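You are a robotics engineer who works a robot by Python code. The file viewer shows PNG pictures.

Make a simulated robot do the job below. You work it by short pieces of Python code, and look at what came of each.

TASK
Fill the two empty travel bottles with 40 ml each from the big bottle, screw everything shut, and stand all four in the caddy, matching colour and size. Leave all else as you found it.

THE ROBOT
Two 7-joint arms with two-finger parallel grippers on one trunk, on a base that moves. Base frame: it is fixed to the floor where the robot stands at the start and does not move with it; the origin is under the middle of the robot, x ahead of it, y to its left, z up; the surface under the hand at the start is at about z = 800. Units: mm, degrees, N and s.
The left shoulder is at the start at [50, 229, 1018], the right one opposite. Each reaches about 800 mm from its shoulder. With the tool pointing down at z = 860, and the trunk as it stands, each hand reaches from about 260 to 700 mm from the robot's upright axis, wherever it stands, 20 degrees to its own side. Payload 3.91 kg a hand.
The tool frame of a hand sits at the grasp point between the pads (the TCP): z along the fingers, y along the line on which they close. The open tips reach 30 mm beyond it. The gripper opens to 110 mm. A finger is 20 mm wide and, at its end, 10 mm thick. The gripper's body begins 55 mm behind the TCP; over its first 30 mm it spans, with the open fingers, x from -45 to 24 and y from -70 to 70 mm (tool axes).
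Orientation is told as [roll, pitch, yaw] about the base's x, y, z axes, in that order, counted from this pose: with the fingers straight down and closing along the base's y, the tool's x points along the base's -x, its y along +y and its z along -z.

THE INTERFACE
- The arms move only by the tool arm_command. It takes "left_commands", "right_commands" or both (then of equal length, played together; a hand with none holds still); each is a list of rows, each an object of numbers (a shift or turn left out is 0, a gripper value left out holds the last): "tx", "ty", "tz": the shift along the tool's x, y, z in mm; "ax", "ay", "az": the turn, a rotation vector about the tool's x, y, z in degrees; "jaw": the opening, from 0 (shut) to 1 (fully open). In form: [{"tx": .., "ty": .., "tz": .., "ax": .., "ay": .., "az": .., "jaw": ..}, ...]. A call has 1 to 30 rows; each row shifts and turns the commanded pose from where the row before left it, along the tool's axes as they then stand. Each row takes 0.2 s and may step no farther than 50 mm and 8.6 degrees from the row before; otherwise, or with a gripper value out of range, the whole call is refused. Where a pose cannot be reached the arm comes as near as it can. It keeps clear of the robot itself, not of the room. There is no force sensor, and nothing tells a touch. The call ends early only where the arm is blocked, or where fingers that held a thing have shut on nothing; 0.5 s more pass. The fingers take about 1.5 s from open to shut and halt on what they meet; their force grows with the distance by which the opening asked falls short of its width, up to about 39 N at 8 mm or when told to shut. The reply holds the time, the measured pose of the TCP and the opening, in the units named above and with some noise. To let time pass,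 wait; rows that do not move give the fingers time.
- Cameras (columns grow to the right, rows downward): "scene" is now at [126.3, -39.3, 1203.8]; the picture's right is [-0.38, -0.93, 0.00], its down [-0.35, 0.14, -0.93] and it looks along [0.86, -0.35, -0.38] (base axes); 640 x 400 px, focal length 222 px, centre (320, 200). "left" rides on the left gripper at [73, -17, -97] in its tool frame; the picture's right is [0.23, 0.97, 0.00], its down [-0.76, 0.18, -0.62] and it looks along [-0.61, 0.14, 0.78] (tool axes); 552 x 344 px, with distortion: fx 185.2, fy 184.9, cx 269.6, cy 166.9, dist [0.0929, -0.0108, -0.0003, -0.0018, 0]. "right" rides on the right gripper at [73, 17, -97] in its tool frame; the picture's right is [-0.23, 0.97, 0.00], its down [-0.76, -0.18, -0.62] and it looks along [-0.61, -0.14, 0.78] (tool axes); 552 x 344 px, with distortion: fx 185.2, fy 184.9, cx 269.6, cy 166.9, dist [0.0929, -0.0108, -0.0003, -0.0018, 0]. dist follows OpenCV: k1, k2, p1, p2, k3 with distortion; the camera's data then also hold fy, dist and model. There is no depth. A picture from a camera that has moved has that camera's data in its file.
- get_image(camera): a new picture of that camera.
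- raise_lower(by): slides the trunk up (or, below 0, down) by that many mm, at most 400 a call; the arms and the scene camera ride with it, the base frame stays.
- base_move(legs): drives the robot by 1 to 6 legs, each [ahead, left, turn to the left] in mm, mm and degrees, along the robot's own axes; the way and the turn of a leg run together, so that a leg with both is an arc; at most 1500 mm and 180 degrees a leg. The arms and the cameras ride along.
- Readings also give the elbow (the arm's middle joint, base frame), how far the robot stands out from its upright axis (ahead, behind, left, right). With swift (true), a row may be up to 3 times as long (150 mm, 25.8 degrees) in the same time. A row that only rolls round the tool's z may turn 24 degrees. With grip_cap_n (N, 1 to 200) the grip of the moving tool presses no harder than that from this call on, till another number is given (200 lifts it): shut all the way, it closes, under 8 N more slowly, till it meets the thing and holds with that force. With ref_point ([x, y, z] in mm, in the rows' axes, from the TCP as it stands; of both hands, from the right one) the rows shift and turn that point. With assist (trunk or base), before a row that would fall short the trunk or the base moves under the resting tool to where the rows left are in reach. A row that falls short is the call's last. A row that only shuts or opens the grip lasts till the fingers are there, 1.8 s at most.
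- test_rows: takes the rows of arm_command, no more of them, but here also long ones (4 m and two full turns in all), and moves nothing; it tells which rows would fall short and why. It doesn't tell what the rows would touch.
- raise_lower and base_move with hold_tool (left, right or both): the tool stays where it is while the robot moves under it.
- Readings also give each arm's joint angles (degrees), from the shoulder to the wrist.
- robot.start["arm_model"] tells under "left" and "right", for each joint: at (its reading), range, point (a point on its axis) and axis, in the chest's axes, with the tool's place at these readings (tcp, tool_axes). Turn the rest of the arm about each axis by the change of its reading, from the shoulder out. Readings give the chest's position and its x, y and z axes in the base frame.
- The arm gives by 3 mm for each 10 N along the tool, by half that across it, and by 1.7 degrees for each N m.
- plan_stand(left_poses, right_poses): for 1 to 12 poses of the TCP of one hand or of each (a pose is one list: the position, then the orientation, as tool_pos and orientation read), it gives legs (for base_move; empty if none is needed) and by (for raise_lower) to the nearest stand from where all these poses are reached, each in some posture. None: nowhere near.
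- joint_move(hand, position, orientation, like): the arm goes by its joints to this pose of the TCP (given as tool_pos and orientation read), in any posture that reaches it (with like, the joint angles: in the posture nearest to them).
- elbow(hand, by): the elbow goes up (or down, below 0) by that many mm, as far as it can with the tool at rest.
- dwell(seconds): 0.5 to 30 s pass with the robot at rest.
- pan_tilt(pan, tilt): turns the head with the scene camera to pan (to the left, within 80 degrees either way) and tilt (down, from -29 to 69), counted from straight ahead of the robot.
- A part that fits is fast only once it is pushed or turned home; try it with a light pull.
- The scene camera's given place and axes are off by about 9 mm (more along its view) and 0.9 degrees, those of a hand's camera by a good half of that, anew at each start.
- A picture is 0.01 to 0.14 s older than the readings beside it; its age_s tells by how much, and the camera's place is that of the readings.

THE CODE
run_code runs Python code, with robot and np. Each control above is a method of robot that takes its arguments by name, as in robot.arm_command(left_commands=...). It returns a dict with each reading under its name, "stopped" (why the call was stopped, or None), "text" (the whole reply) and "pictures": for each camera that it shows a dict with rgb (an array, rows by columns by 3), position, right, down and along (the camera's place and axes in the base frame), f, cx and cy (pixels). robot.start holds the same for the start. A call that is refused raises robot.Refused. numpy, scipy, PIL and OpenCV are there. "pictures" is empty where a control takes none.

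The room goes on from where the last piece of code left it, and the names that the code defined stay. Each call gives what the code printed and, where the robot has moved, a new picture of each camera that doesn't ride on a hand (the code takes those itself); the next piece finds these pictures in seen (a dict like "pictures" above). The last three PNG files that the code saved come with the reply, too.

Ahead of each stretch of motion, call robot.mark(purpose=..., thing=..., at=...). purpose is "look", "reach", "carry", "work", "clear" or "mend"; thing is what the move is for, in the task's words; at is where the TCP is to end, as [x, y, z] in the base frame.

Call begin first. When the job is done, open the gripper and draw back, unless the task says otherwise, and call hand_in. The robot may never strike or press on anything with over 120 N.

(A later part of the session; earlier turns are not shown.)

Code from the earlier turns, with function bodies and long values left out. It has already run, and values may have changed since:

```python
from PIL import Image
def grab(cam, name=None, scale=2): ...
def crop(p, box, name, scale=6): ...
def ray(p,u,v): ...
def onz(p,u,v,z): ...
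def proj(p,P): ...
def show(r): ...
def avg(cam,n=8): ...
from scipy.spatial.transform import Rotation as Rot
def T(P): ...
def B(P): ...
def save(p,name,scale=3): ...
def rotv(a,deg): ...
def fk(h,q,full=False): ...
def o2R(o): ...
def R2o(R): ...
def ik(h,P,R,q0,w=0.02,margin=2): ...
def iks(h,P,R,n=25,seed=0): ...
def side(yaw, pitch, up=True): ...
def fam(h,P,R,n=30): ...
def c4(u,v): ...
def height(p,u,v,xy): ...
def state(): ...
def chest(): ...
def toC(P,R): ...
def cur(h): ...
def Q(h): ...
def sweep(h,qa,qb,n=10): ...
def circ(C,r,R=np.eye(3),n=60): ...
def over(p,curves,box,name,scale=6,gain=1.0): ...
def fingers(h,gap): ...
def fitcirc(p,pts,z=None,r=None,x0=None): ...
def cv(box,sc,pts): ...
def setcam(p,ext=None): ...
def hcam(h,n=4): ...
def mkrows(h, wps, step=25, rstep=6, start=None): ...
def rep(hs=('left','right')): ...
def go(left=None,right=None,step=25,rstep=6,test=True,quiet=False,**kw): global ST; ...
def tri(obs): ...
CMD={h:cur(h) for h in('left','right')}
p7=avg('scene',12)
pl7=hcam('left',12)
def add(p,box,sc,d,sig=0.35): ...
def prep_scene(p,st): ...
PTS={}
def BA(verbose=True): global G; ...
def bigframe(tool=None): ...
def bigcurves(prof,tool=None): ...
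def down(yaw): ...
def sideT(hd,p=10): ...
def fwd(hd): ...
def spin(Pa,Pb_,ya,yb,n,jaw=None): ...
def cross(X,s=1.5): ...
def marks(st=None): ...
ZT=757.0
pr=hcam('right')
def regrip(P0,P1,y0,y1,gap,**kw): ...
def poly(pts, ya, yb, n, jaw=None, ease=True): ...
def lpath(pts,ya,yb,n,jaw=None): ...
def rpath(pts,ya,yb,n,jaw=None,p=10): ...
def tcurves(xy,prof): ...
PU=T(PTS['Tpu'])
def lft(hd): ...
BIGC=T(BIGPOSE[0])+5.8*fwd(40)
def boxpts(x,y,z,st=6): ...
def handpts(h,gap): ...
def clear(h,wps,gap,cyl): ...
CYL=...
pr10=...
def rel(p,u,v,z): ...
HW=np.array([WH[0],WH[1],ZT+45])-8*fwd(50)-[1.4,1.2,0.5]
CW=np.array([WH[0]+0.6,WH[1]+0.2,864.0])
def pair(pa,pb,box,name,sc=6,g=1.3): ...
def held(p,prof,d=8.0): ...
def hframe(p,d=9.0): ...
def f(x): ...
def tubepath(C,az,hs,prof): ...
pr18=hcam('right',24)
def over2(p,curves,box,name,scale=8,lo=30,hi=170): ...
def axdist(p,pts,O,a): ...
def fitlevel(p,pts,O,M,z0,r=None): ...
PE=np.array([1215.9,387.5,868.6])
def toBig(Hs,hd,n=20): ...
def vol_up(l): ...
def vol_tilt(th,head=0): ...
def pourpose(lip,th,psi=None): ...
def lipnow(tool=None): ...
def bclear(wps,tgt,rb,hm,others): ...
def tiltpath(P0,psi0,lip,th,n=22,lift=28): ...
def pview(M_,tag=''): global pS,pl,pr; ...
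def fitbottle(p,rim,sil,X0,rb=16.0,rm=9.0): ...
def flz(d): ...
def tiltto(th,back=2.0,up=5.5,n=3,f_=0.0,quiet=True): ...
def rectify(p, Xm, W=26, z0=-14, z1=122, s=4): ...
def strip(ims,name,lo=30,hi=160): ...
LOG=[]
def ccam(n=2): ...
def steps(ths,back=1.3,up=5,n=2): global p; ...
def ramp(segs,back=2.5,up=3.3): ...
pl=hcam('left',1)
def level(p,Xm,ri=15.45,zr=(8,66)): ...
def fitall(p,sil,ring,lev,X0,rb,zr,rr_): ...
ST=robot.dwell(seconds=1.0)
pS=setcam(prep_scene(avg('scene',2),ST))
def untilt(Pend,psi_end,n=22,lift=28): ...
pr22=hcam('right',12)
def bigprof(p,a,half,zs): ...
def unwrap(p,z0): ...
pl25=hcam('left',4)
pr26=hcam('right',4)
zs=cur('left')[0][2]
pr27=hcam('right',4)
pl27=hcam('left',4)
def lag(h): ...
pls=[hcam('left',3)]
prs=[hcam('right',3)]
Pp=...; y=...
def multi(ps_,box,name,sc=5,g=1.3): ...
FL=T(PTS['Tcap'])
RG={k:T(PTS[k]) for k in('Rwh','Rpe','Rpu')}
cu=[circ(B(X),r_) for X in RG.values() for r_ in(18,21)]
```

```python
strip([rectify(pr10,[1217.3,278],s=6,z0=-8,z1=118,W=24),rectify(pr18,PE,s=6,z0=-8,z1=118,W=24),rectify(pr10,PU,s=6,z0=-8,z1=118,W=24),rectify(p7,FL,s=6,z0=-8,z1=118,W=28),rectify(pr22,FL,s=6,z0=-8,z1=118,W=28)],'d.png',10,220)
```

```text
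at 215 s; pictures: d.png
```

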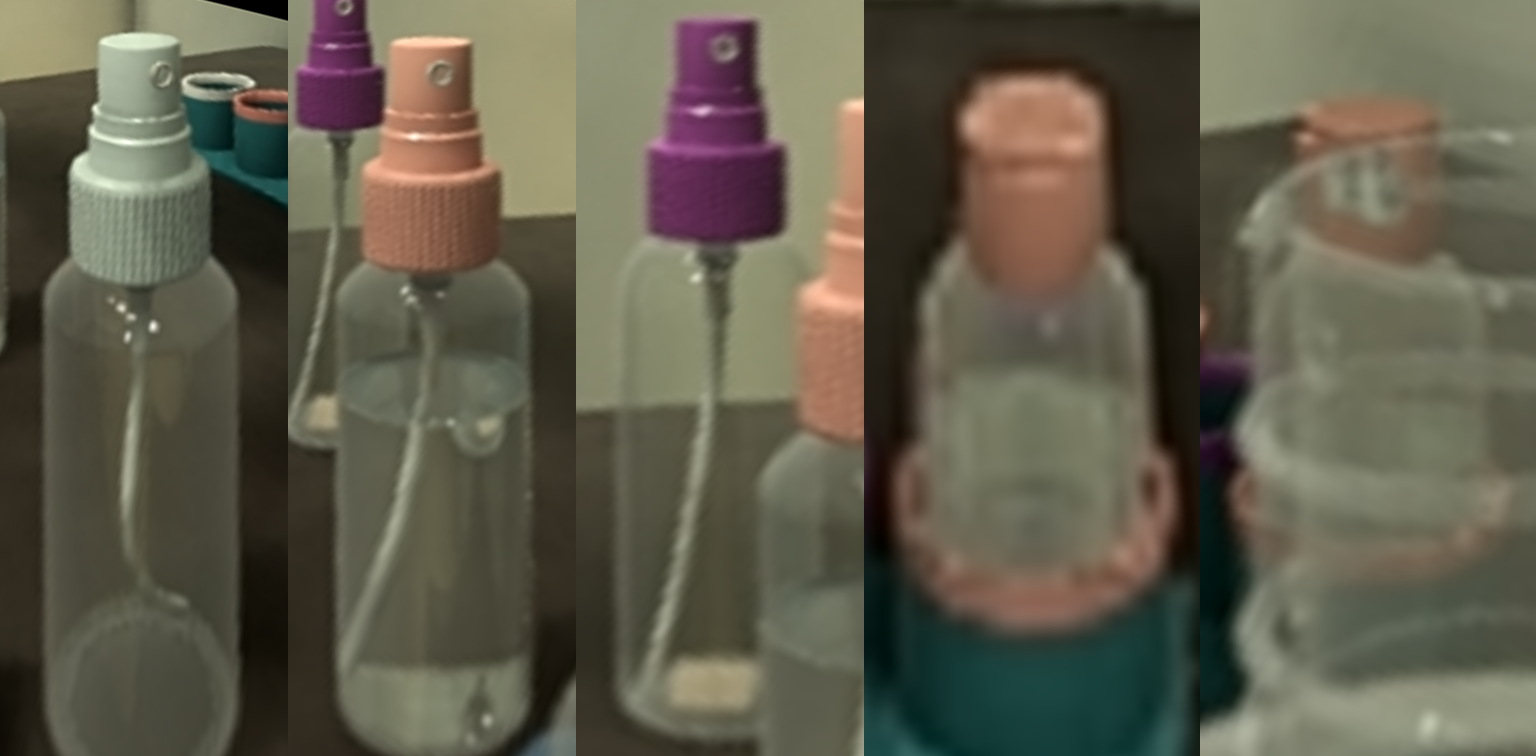

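```python
robot.mark(purpose='carry',thing='white travel bottle',at=B([1395.3,490.2,869]).tolist())
go(left=[(B(Pp),down(y+1),None,1)],right=[(B(HW),None,58,1)],quiet=True)
ZG=cur('left')[0][2]-ZT; print('bottom below TCP',ZG)
L0=T(CMD['left'][0]); A=np.array([1395.5,490.5,794+ZG+9])
lp=lpath([L0,L0+[0,0,62],[A[0]-30,A[1]-36,A[2]+14],A+[0,0,10],A],y+1,-90,17)
print(clear('left',lp,22,{k:CYL[k] for k in('peach','purple','flip','big')}))
go(left=lp)
def ringview(Xr,rb=16,ri=18):
    global pl,pr,pS
    pl=hcam('left',6); pr=hcam('right',6); pS=setcam(prep_scene(avg('scene',4),ST)); P,R=cur('left')
    cu=[circ(B([Xr[0],Xr[1],794]),ri+3),circ(P+R[:,2]*(ZG-2.4),rb-.3)]
    for p_,nm,w,sc in((pl,'a.png',40,13),(pr,'b.png',30,14),(pS,'c.png',22,14)):
        u,v=proj(p_,B([Xr[0],Xr[1],800]))[0].astype(int); over(p_,cu,(u-w,v-w,u+w,v+w),nm,sc,1.4)
ringview([1395.2,490.2])
```

```text
bottom below TCP 108.20000000000005
{'peach': 42, 'purple': 105, 'flip': 63, 'big': 68, 'table': 88}
left T [1394.9  490.9  911.3] err [-0.6  0.4  0.1] [ 0.  -0.1  0.4] gap 22.1 q [ 98.5  25.3 -89.9  55.5  94.2 -97.3 -59. ] elb [1128.4  622.7 1064.4]
at 219 s; pictures: scene, a.png, b.png, c.png
```

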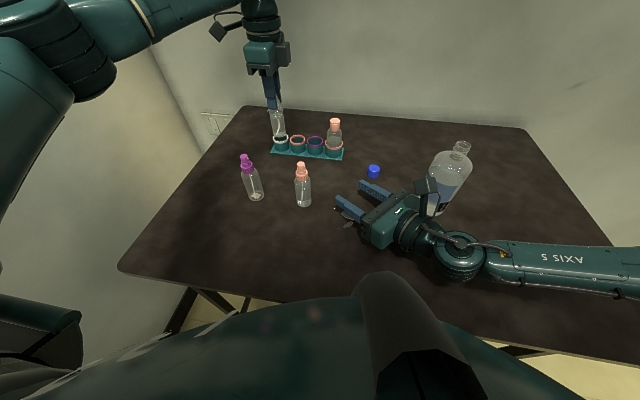

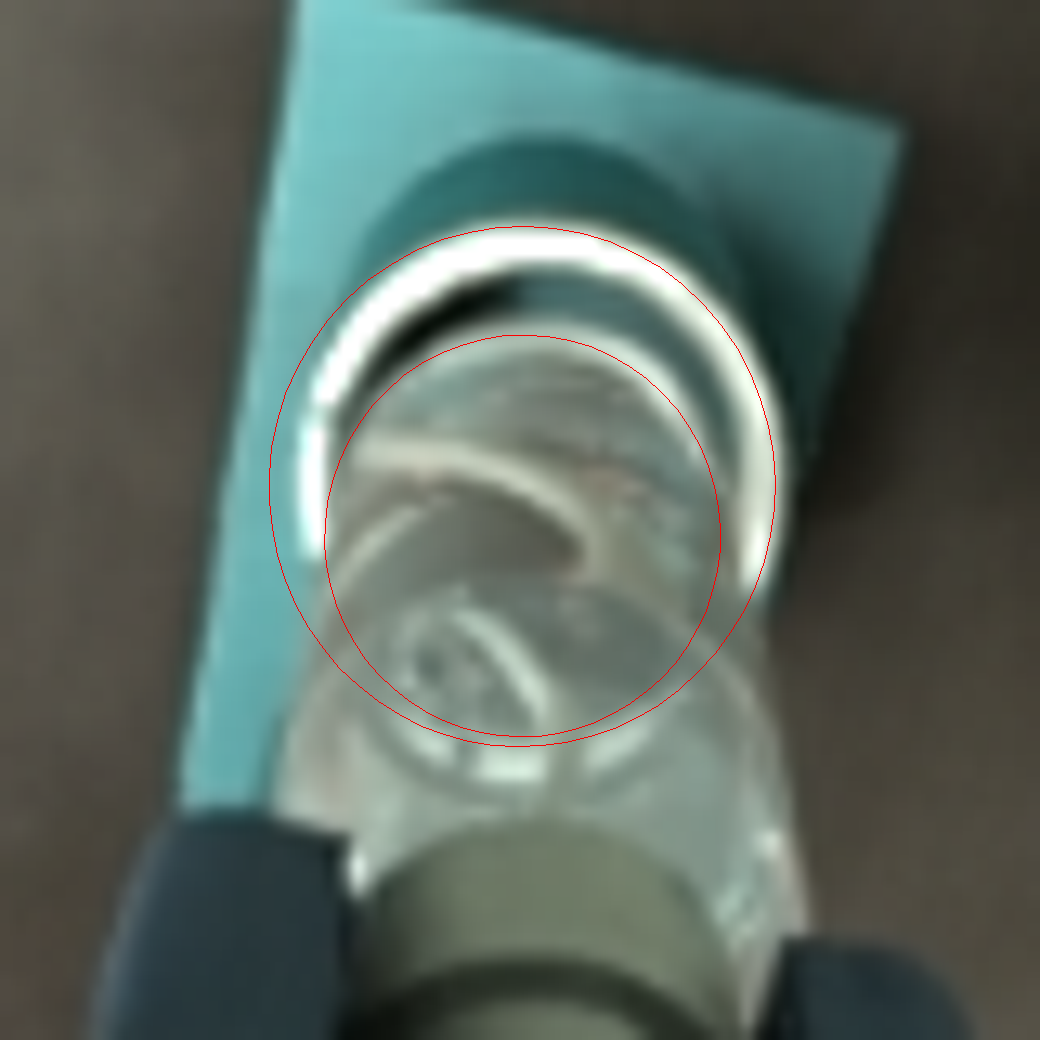

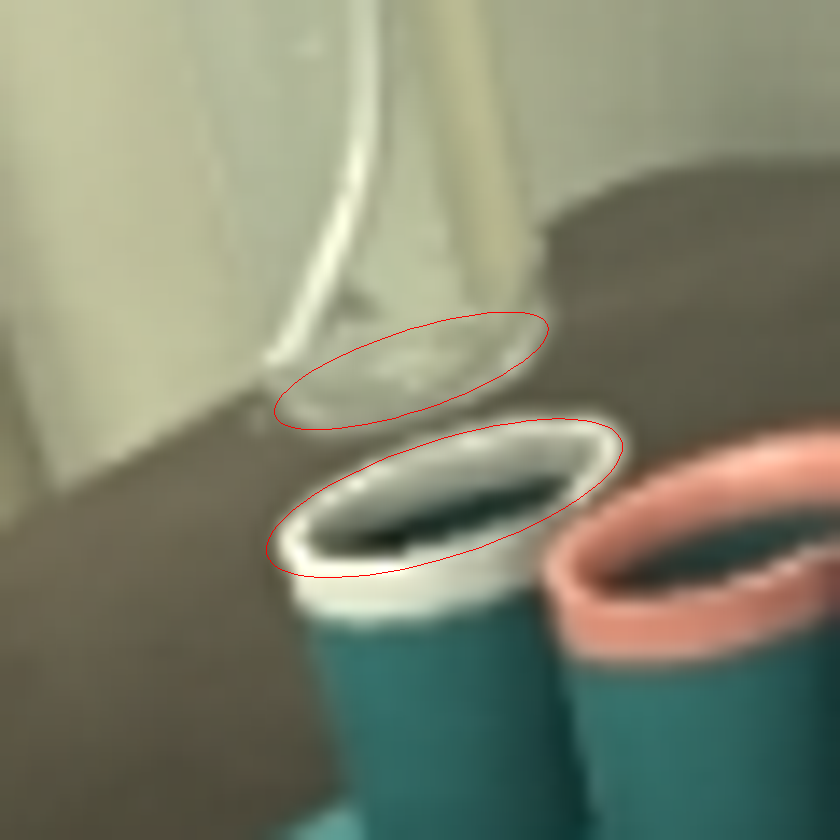

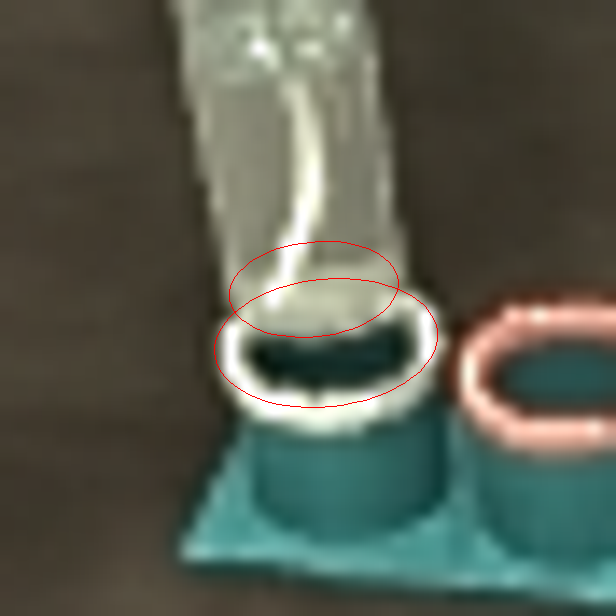

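```python
def insert(A):
    z=lambda b:np.array([A[0],A[1],b+ZG-0.5])
    go(left=[(B(z(798)),None,None,1),(B(z(789)),None,None,3)])
    if cur('left')[0][2]-CMD['left'][0][2]>3: return False
    go(left=[(B(z(766)),None,None,3),(B(z(761.5)),None,None,2)])
    for b in (759.5,758):
        z0=cur('left')[0][2]; go(left=[(B(z(b)),None,None,1)])
        if cur('left')[0][2]-CMD['left'][0][2]>1.8: break
    print('bottom at',cur('left')[0][2]-ZG); return True
A=A+[0.9,-0.6,0]; insert(A); ringview([1396,490.5])
```

```text
left T [1394.9  490.6  896.5] err [-1.5  0.7 -0.2] [ 0.  -0.1  0.3] gap 22.1 q [ 97.   25.5 -90.   56.1  93.5 -96.  -58.8] elb [1131.9  625.7 1056.4]
left T [1395.2  490.4  868.8] err [-1.2  0.5 -0.4] [ 0.  -0.1  0.3] gap 22.1 q [ 95.2  26.1 -92.1  57.3  93.8 -92.6 -58.4] elb [1130.4  630.1 1045.5]
left T [1395.3  490.3  868.6] err [-1.1  0.4  1.4] [ 0.  -0.2  0.3] gap 22.1 q [ 95.2  26.1 -92.1  57.3  93.7 -92.5 -58.4] elb [1130.4  630.1 1045.5]
left T [1395.3  490.3  868.6] err [-1.1  0.4  2.9] [ 0.  -0.2  0.3] gap 22.1 q [ 95.1  26.1 -92.1  57.3  93.7 -92.5 -58.4] elb [1130.4  630.1 1045.5]
bottom at 760.4
at 222 s; pictures: scene, a.png, b.png, c.png
```

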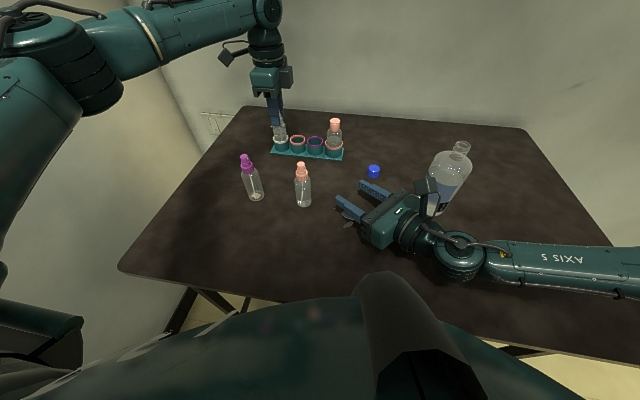

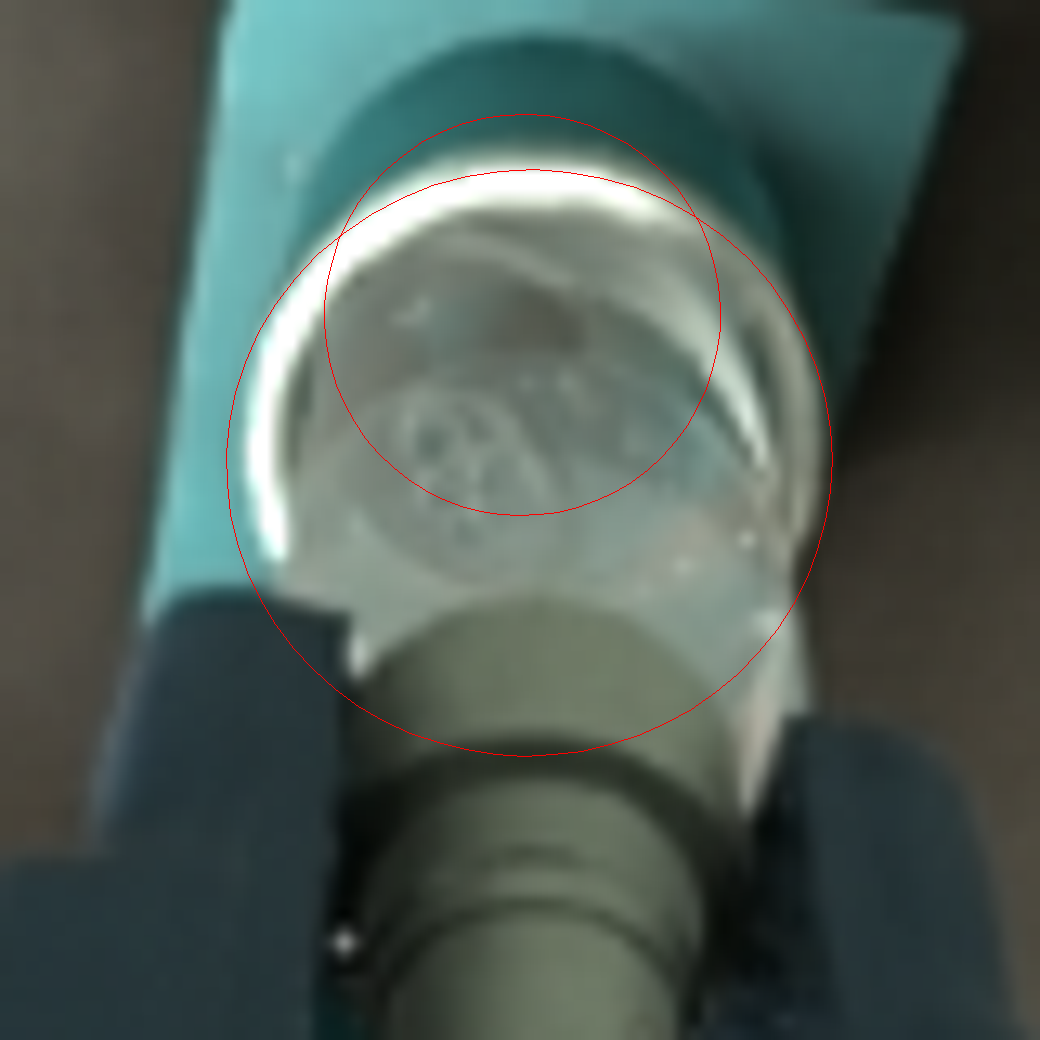

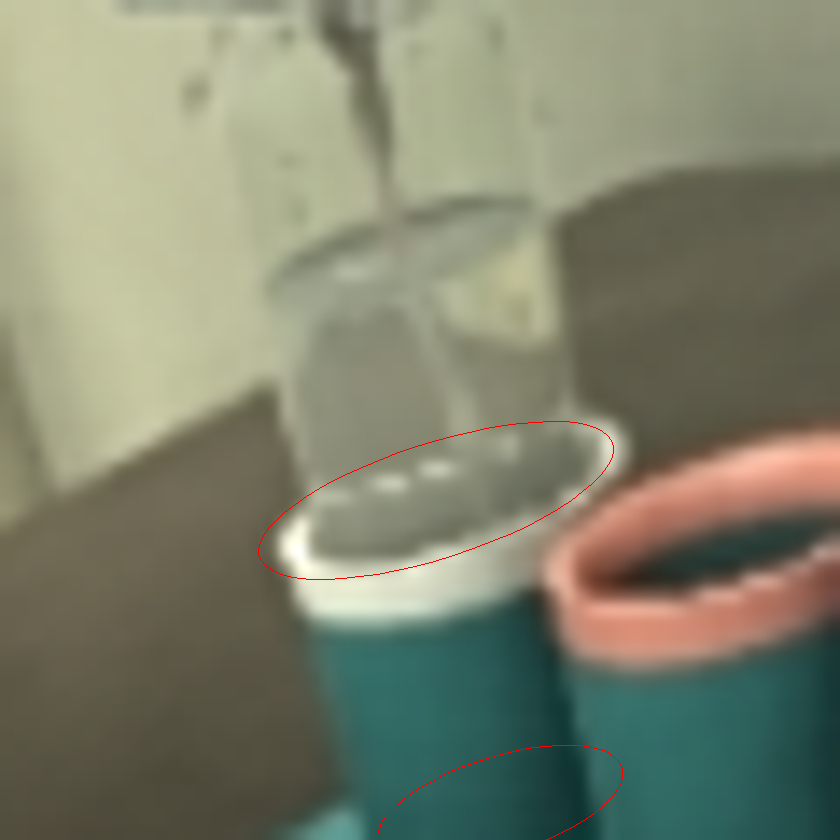

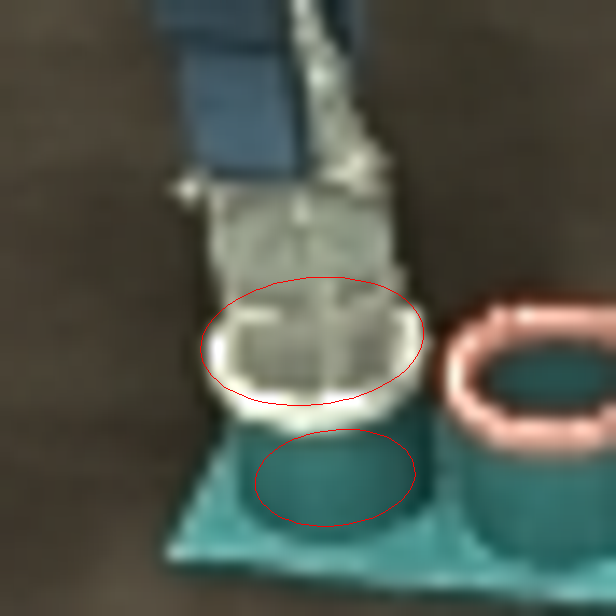

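```python
AW=A.copy(); L0=T(CMD['left'][0])+[0,0,2]
robot.mark(purpose='clear',thing='white travel bottle',at=B(L0+[0,0,55]).tolist())
go(left=[(B(L0),None,None,1),(B(L0),None,42,1)],quiet=True)
CYL['white']=(np.array([1395.5,490.5,0]),16.5,116)
CP=np.array([PE[0]+0.4,PE[1]+0.2,864.3])
robot.mark(purpose='reach',thing='peach travel bottle',at=B(CP).tolist())
lp=lpath([L0,L0+[0,0,45],L0+[0,0,75],CP+[0,0,85],CP+[0,0,55],CP+[0,0,40]],-90,-90,14)
print(clear('left',lp,42,{k:(CYL[k][0],12,CYL[k][2]) for k in('white','peach','purple','flip')}))
go(left=lp)
pl=hcam('left',4); pr=hcam('right',4)
over(pl,cross(B(PE))+[circ(B(PE),7)],(220,70,330,190),'a.png',7,1.0)
```

```text
{'white': 8, 'peach': 10, 'purple': 75, 'flip': 106, 'table': 94}
left T [1216.3  387.2  904.3] err [-0.  -0.5  0. ] [-0.1  0.3  0.2] gap 42.3 q [100.3  33.7 -88.6 105.4 100.5 -94.6 -17.3] elb [1111.3  666.6 1066.6]
at 226 s; pictures: scene, a.png
```

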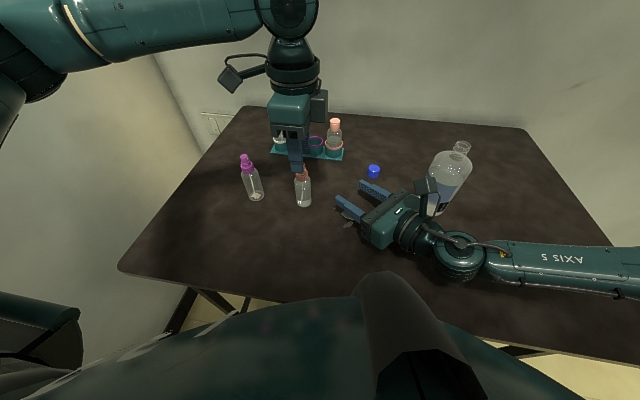

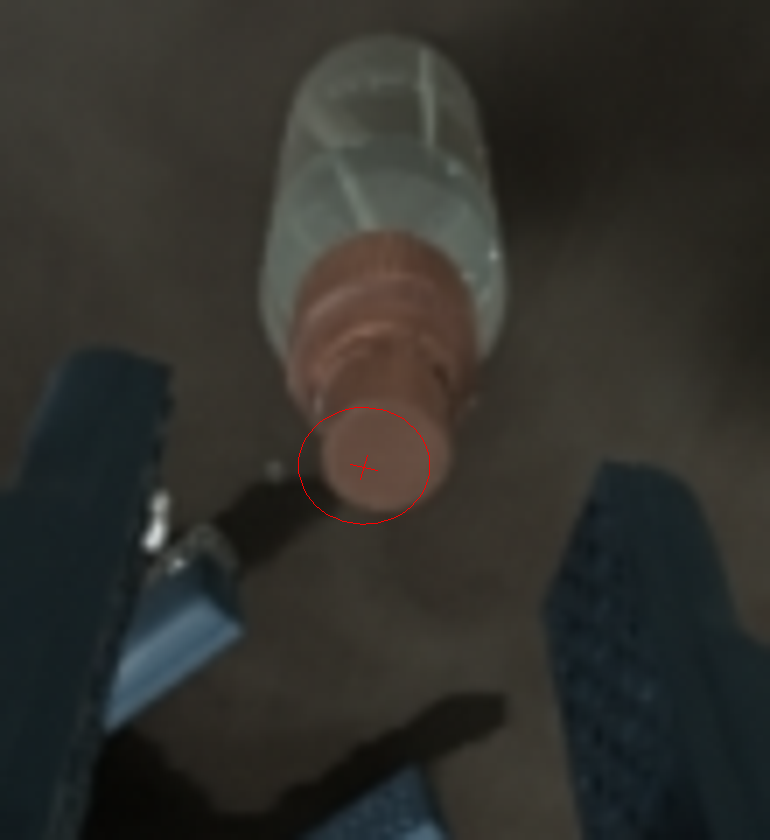

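```python
d=rel(pl,220+387/7-1.0,70+456/7,868.6)-T(cur('left')[0]); print(d)
CP=CP+[d[0],d[1],1.0]
go(left=[(B(CP+[0,0,10]),None,36,2),(B(CP),None,None,2),(B(CP),None,0,1)])
ZG=cur('left')[0][2]-ZT; plP=hcam('left',3)
if 20<ST['left_finger_gap']<24:
    A=np.array([AW[0]+0.2,444.0,794+ZG+9])
    robot.mark(purpose='carry',thing='peach travel bottle',at=B([A[0],A[1],869]).tolist())
    go(left=lpath([CP,CP+[0,0,62],[A[0]-60,A[1]-8,A[2]+14],A+[0,0,10],A],-90,-90,14))
    ringview([1396,444.6],ri=17.3)
```

```text
[  0.9   2.1 -35.7]
left T [1217.9  390.   866.5] err [0.7 0.2 1.2] [-0.1  0.3  0.2] gap 22.4 q [ 97.2  34.4 -91.8 106.6  96.7 -90.5 -17.5] elb [1109.1  668.  1050.4]
left T [1395.7  443.6  913.2] err [-0.9 -0.4  0.7] [-0.   0.1  0.2] gap 22.4 q [ 98.3  19.2 -89.4  52.8  94.3 -97.5 -55.7] elb [1137.   591.9 1062.2]
at 231 s; pictures: scene, a.png, b.png, c.png
```

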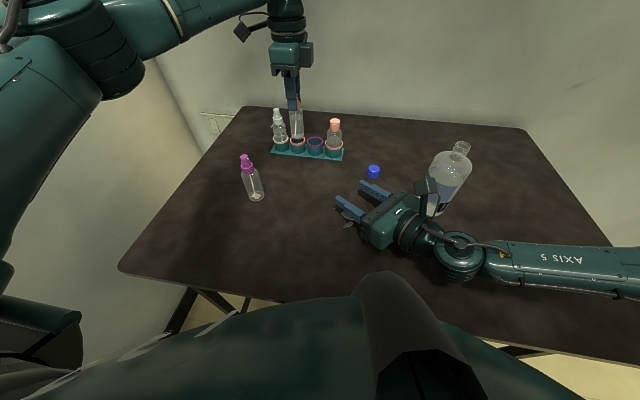

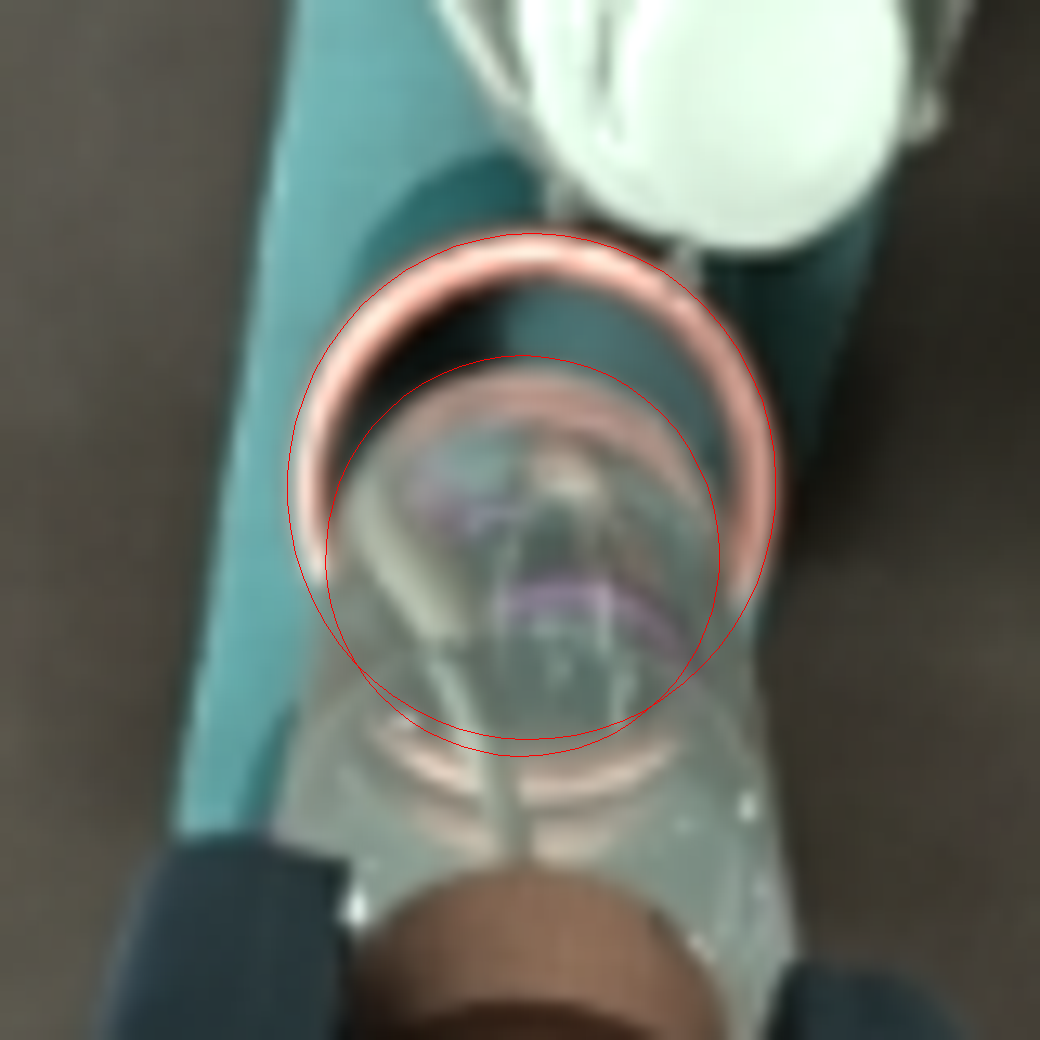

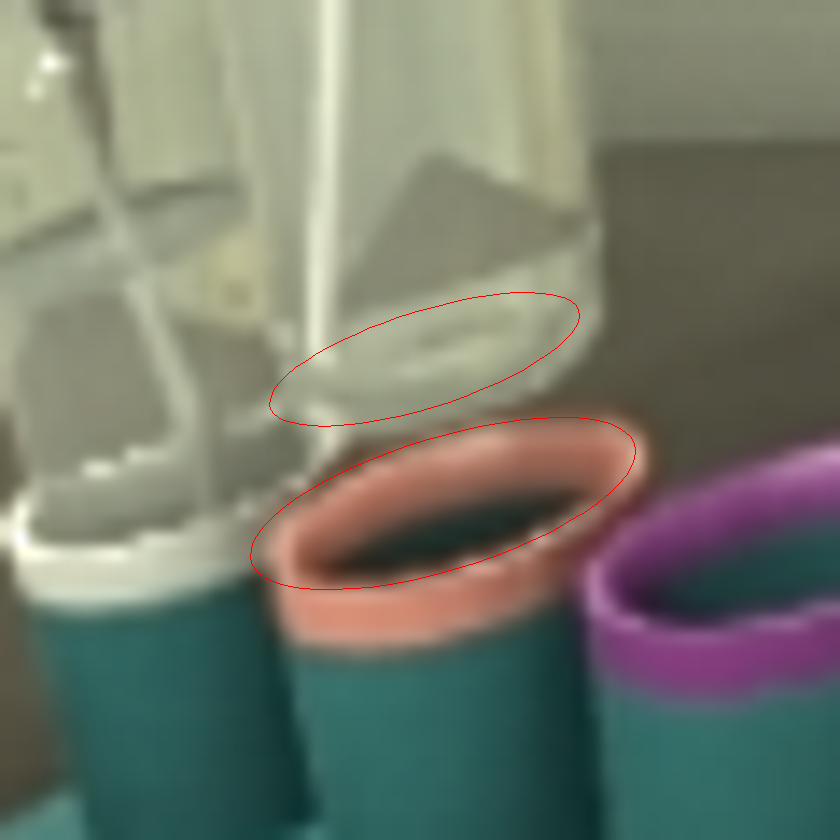

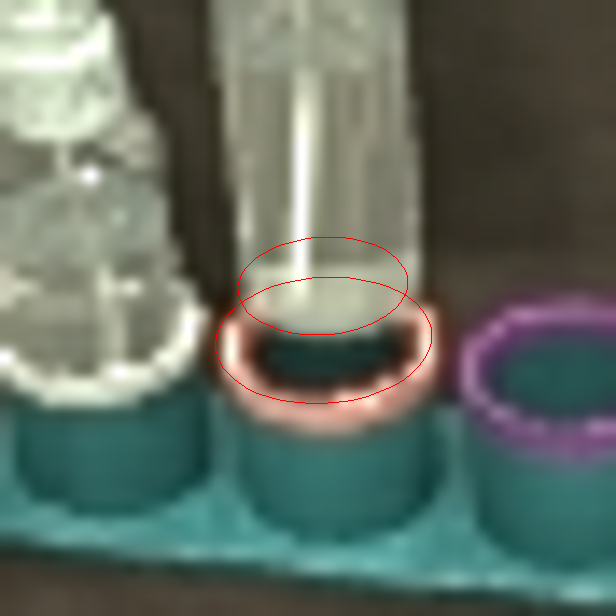

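```python
def insert(A):
    z=lambda b:np.array([A[0],A[1],b+ZG-0.5])
    go(left=[(B(z(798)),None,None,1),(B(z(789)),None,None,3)])
    if cur('left')[0][2]-CMD['left'][0][2]>3: return False
    go(left=[(B(z(766)),None,None,3),(B(z(759.6)),None,None,3)])
    print('bottom at',cur('left')[0][2]-ZG); return True
A=A+[0.4,1.4,0]; insert(A); ringview([1396,444.6],ri=17.3); AP=A.copy()
```

```text
left T [1396.1  445.8  897.9] err [-0.9  0.4 -0.1] [ 0.  -0.   0.2] gap 22.4 q [ 97.9  19.8 -91.7  53.7  95.4 -95.2 -55.5] elb [1139.2  597.6 1058.7]
left T [1396.2  446.   870.7] err [-0.8  0.6  2.1] [-0.1 -0.   0.2] gap 22.4 q [ 95.1  20.5 -91.8  55.   94.  -92.7 -55.1] elb [1139.1  597.6 1047.5]
bottom at 761.2
at 234 s; pictures: scene, a.png, b.png, c.png
```

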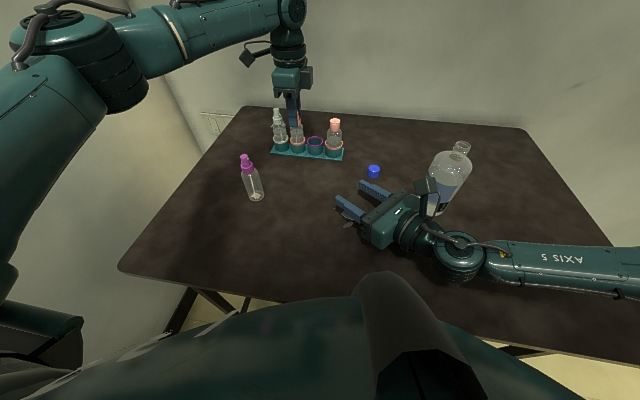

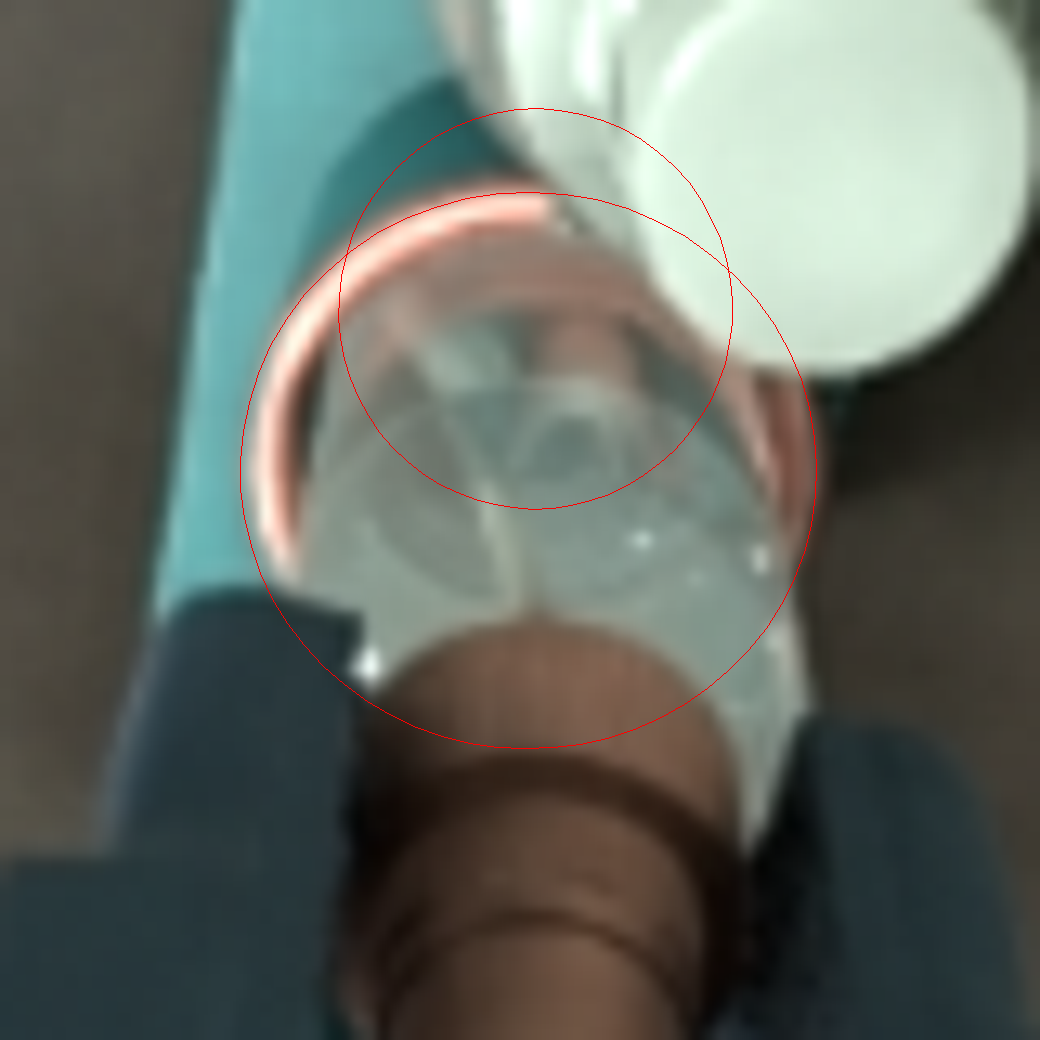

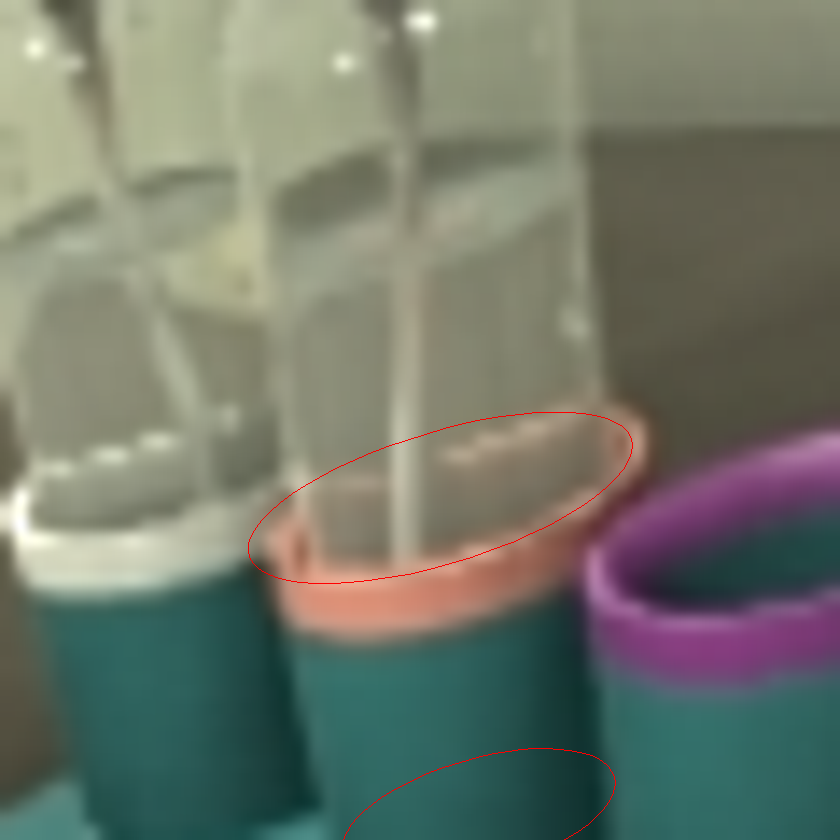

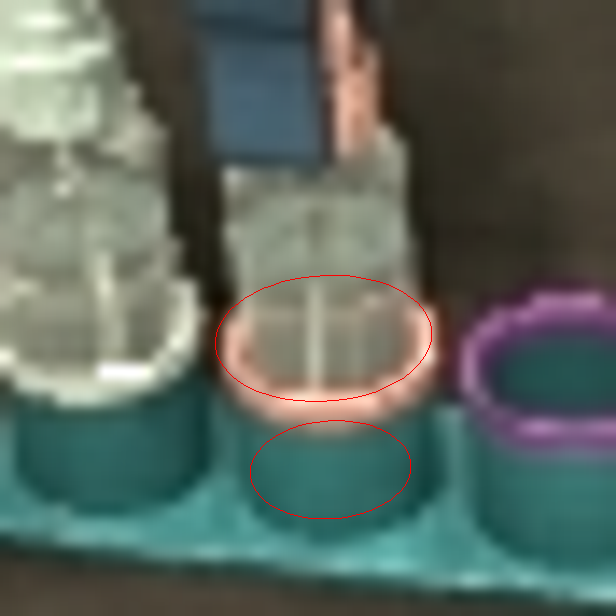

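```python
L0=T(CMD['left'][0])+[0,0,1.2]
robot.mark(purpose='clear',thing='peach travel bottle',at=B(L0+[0,0,55]).tolist())
go(left=[(B(L0),None,None,1),(B(L0),None,42,1)],quiet=True)
CYL['peach']=(np.array([1396,445,0]),16.5,116)
PU=np.array([1215.8,498.3,871.5]); HD=55
HP_=np.array([PU[0],PU[1],ZT+46.5])-8*fwd(HD)-[1.0,0.8,0]
CU=np.array([PU[0],PU[1],867.5])
rp=rpath([HW,[1178,335,808],HP_-85*fwd(HD)+[0,0,5],HP_-42*fwd(HD)+[0,0,2]],50,HD,16,60)
lp=[(B(L0+[0,0,18]),None,None,1),(B(L0+[0,0,44]),None,None,1)]+lpath([L0+[0,0,44],L0+[0,0,80],CU+[0,0,90],CU+[0,0,58]],-90,-205,14)
print(clear('right',rp,58,CYL),clear('left',lp,42,{k:(CYL[k][0],12,CYL[k][2]) for k in('white','peach','purple','flip')}))
def simq(h,wps):
    q=Q(h); c,A_=chest(); out=[]; R=CMD[h][1]
    for w in wps:
        R=w[1] if w[1] is not None else R
        q,e=ik(h,*toC(w[0],R),q); out.append((q,T(c+A_@fk(h,q,True)[2][3]),e))
    return out
print(simq('right',rp)[-1],simq('left',lp)[-1])
robot.mark(purpose='reach',thing='purple travel bottle',at=B(HP_).tolist())
if simq('right',rp)[-1][1][2]>880 and go(left=lp,right=rp):
    pr30=hcam('right',8); pl30=hcam('left',8)
    pfu=[(114.5,7),(93,12),(79.5,12),(2.4,17.2)]
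    over(pr30,tcurves(PU,pfu),(130,0,400,240),'a.png',5,1.3); over(pl30,cross(B(PU)),(200,40,350,170),'b.png',7,1.2)
```

```text
{'big': 44, 'white': 145, 'peach': 143, 'purple': 18, 'flip': 136, 'cap': 72, 'table': 9} {'white': 28, 'peach': 8, 'purple': 25, 'flip': 78, 'table': 101}
(array([  67.7,   11.2, -104.4,  108.4,  -22.4,  -46.4,  -86. ]), array([1123.3,   12. ,  898. ]), np.float64(0.0002787115624336129)) (array([  98.5,   51.3,  -82.6,  109.2,   99.8, -101.4, -145.6]), array([1049.6,  740.8, 1052.8]), np.float64(0.0009617625306003976))
left T [1214.   496.9  927.5] err [-1.8 -1.4  2. ] [-0.  -0.1  0. ] gap 42.3 q [  98.8   51.3  -82.6  109.4  100.1 -101.4 -145.4] elb [1049.5  740.5 1052.2]
right T [1187.8  457.1  805.1] err [ 1.7  0.5 -0.4] [ 0.   0.4 -0.2] gap 60.7 q [  67.6   11.1 -104.2  108.   -22.1  -46.1  -86. ] elb [1122.1   10.2  898.9]
at 238 s; pictures: scene, a.png, b.png
```

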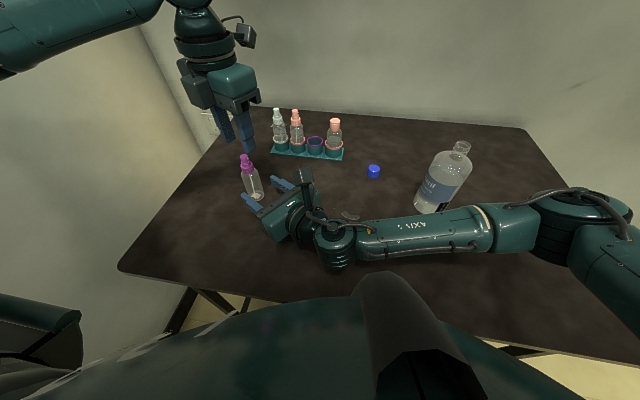

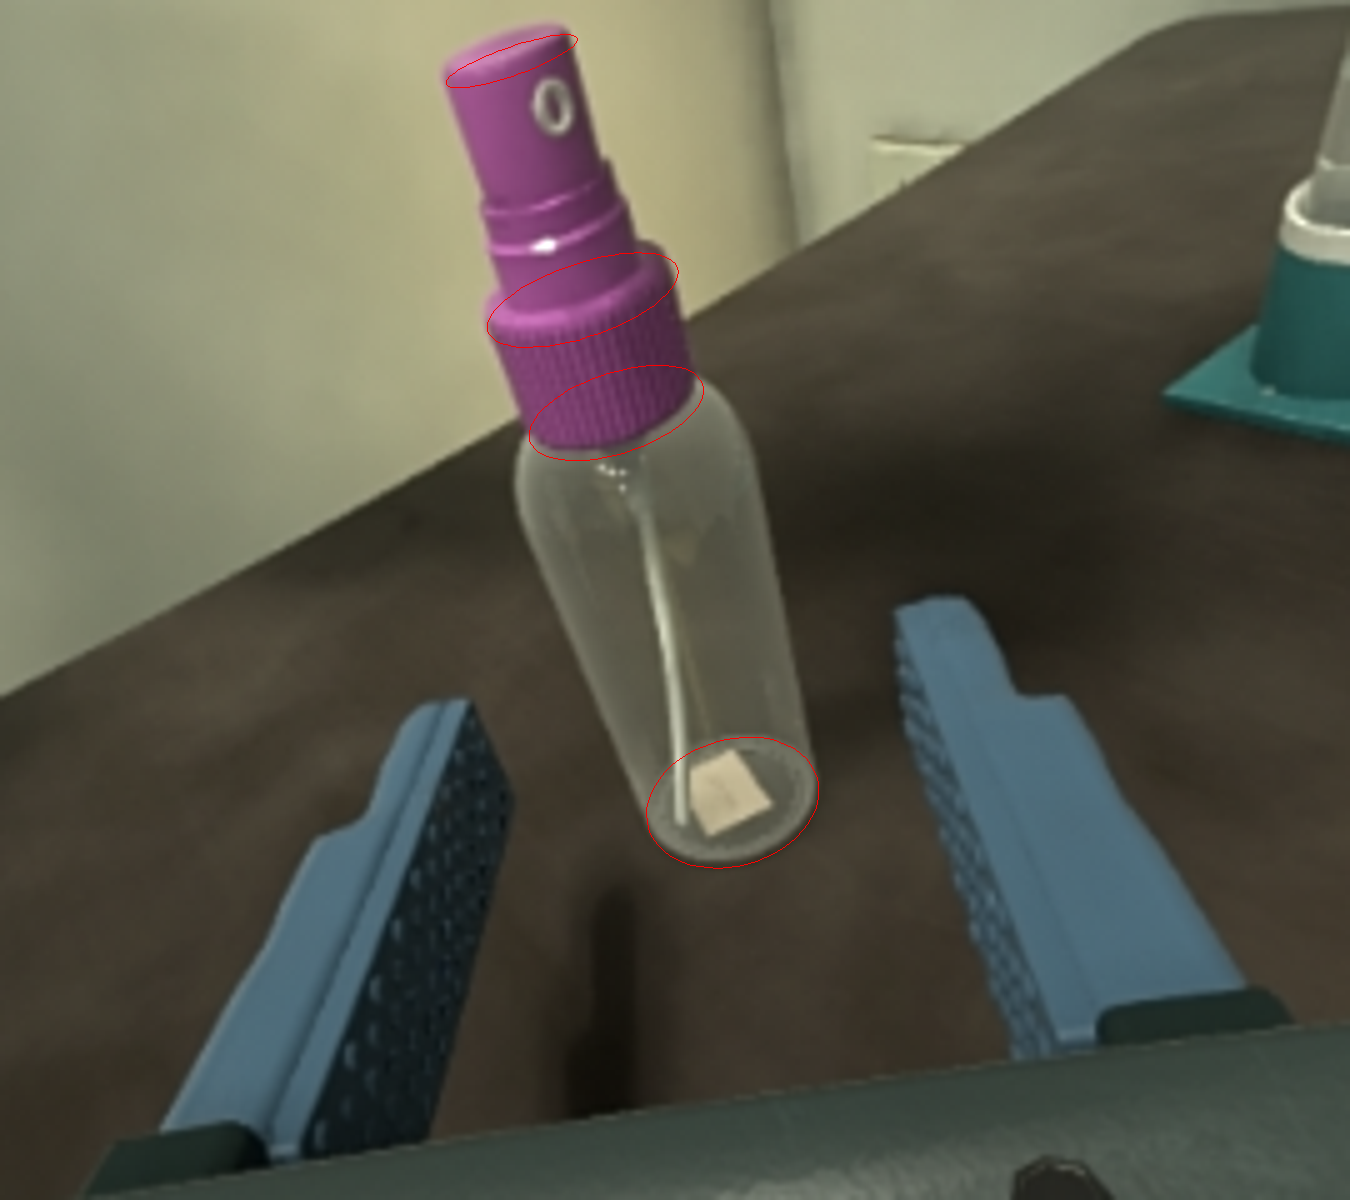

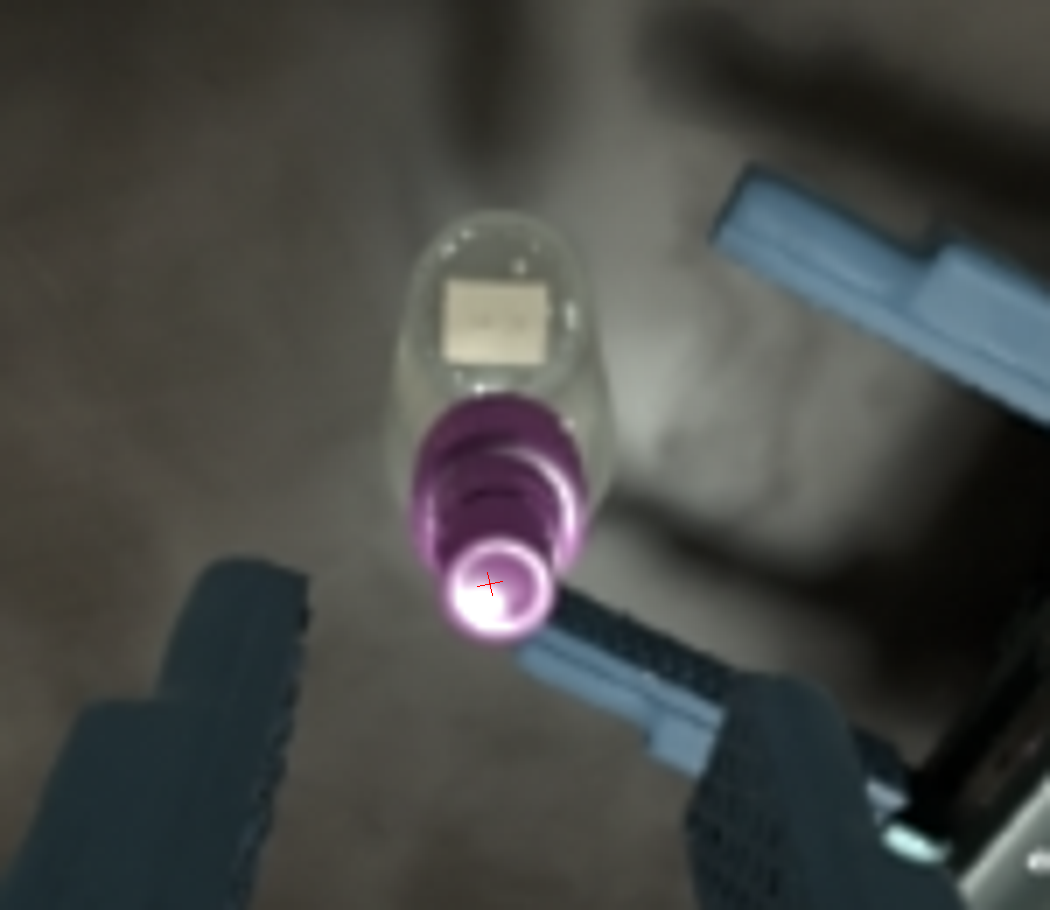

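```python
def armclear(h,wps,c_=None,r_=32,hh=165):
    c_=BIGC if c_ is None else c_; c,A_=chest(); m=1e9; zmin=1e9
    for q,_,e in simq(h,wps):
        pts=T(c+fk(h,q,True)[2]@A_.T); S=np.vstack([np.linspace(pts[1],pts[3],15),np.linspace(pts[3],pts[5],15)])
        m=min(m,np.hypot(np.maximum(np.linalg.norm(S[:,:2]-c_[:2],axis=1)-r_,0),np.maximum(S[:,2]-ZT-hh,0)).min()-60); zmin=min(zmin,pts[3][2])
    return round(m),round(zmin)
HP_=HP_+[-0.7,0.3,0]; CU=np.array([PU[0]+0.6,PU[1]+0.6,867.0])
rp=[(B(HP_-7*fwd(HD)),None,52,2),(B(HP_),None,None,2)]; print(armclear('right',rp))
assert armclear('right',rp)[0]>15
go(right=rp,left=spin(T(CMD['left'][0]),CU+[0,0,42],-205,-212,4))
go(right=[(B(HP_),None,0,1)])
pr31=hcam('right',12); pl31=hcam('left',4)
over(pr31,held(pr31,[(z-1.5,r_) for z,r_ in pfu],8.5),(130,0,400,240),'a.png',5,1.3); over(pl31,cross(B(PU)),(200,40,350,170),'b.png',7,1.2)
```

```text
(41, 898)
left T [1216.4  497.8  910. ] err [-0.  -1.1  1. ] [-0.2  0.   0.4] gap 42.3 q [  96.6   51.8  -83.   110.    98.2  -99.9 -152.3] elb [1049.3  739.9 1045.9]
right T [1211.5  492.9  802. ] err [ 1.9  1.7 -1.5] [0.1 0.4 0.1] gap 51.5 q [  67.9    4.9 -102.8   98.3  -20.6  -42.3  -85.4] elb [1126.1   44.7  898.5]
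right T [1211.6  492.9  802.1] err [ 2.1  1.6 -1.4] [ 0.1  0.4 -0.1] gap 33.6 q [  67.9    4.9 -102.8   98.3  -20.6  -42.3  -85.4] elb [1126.1   44.7  898.5]
at 240 s; pictures: scene, a.png, b.png
```

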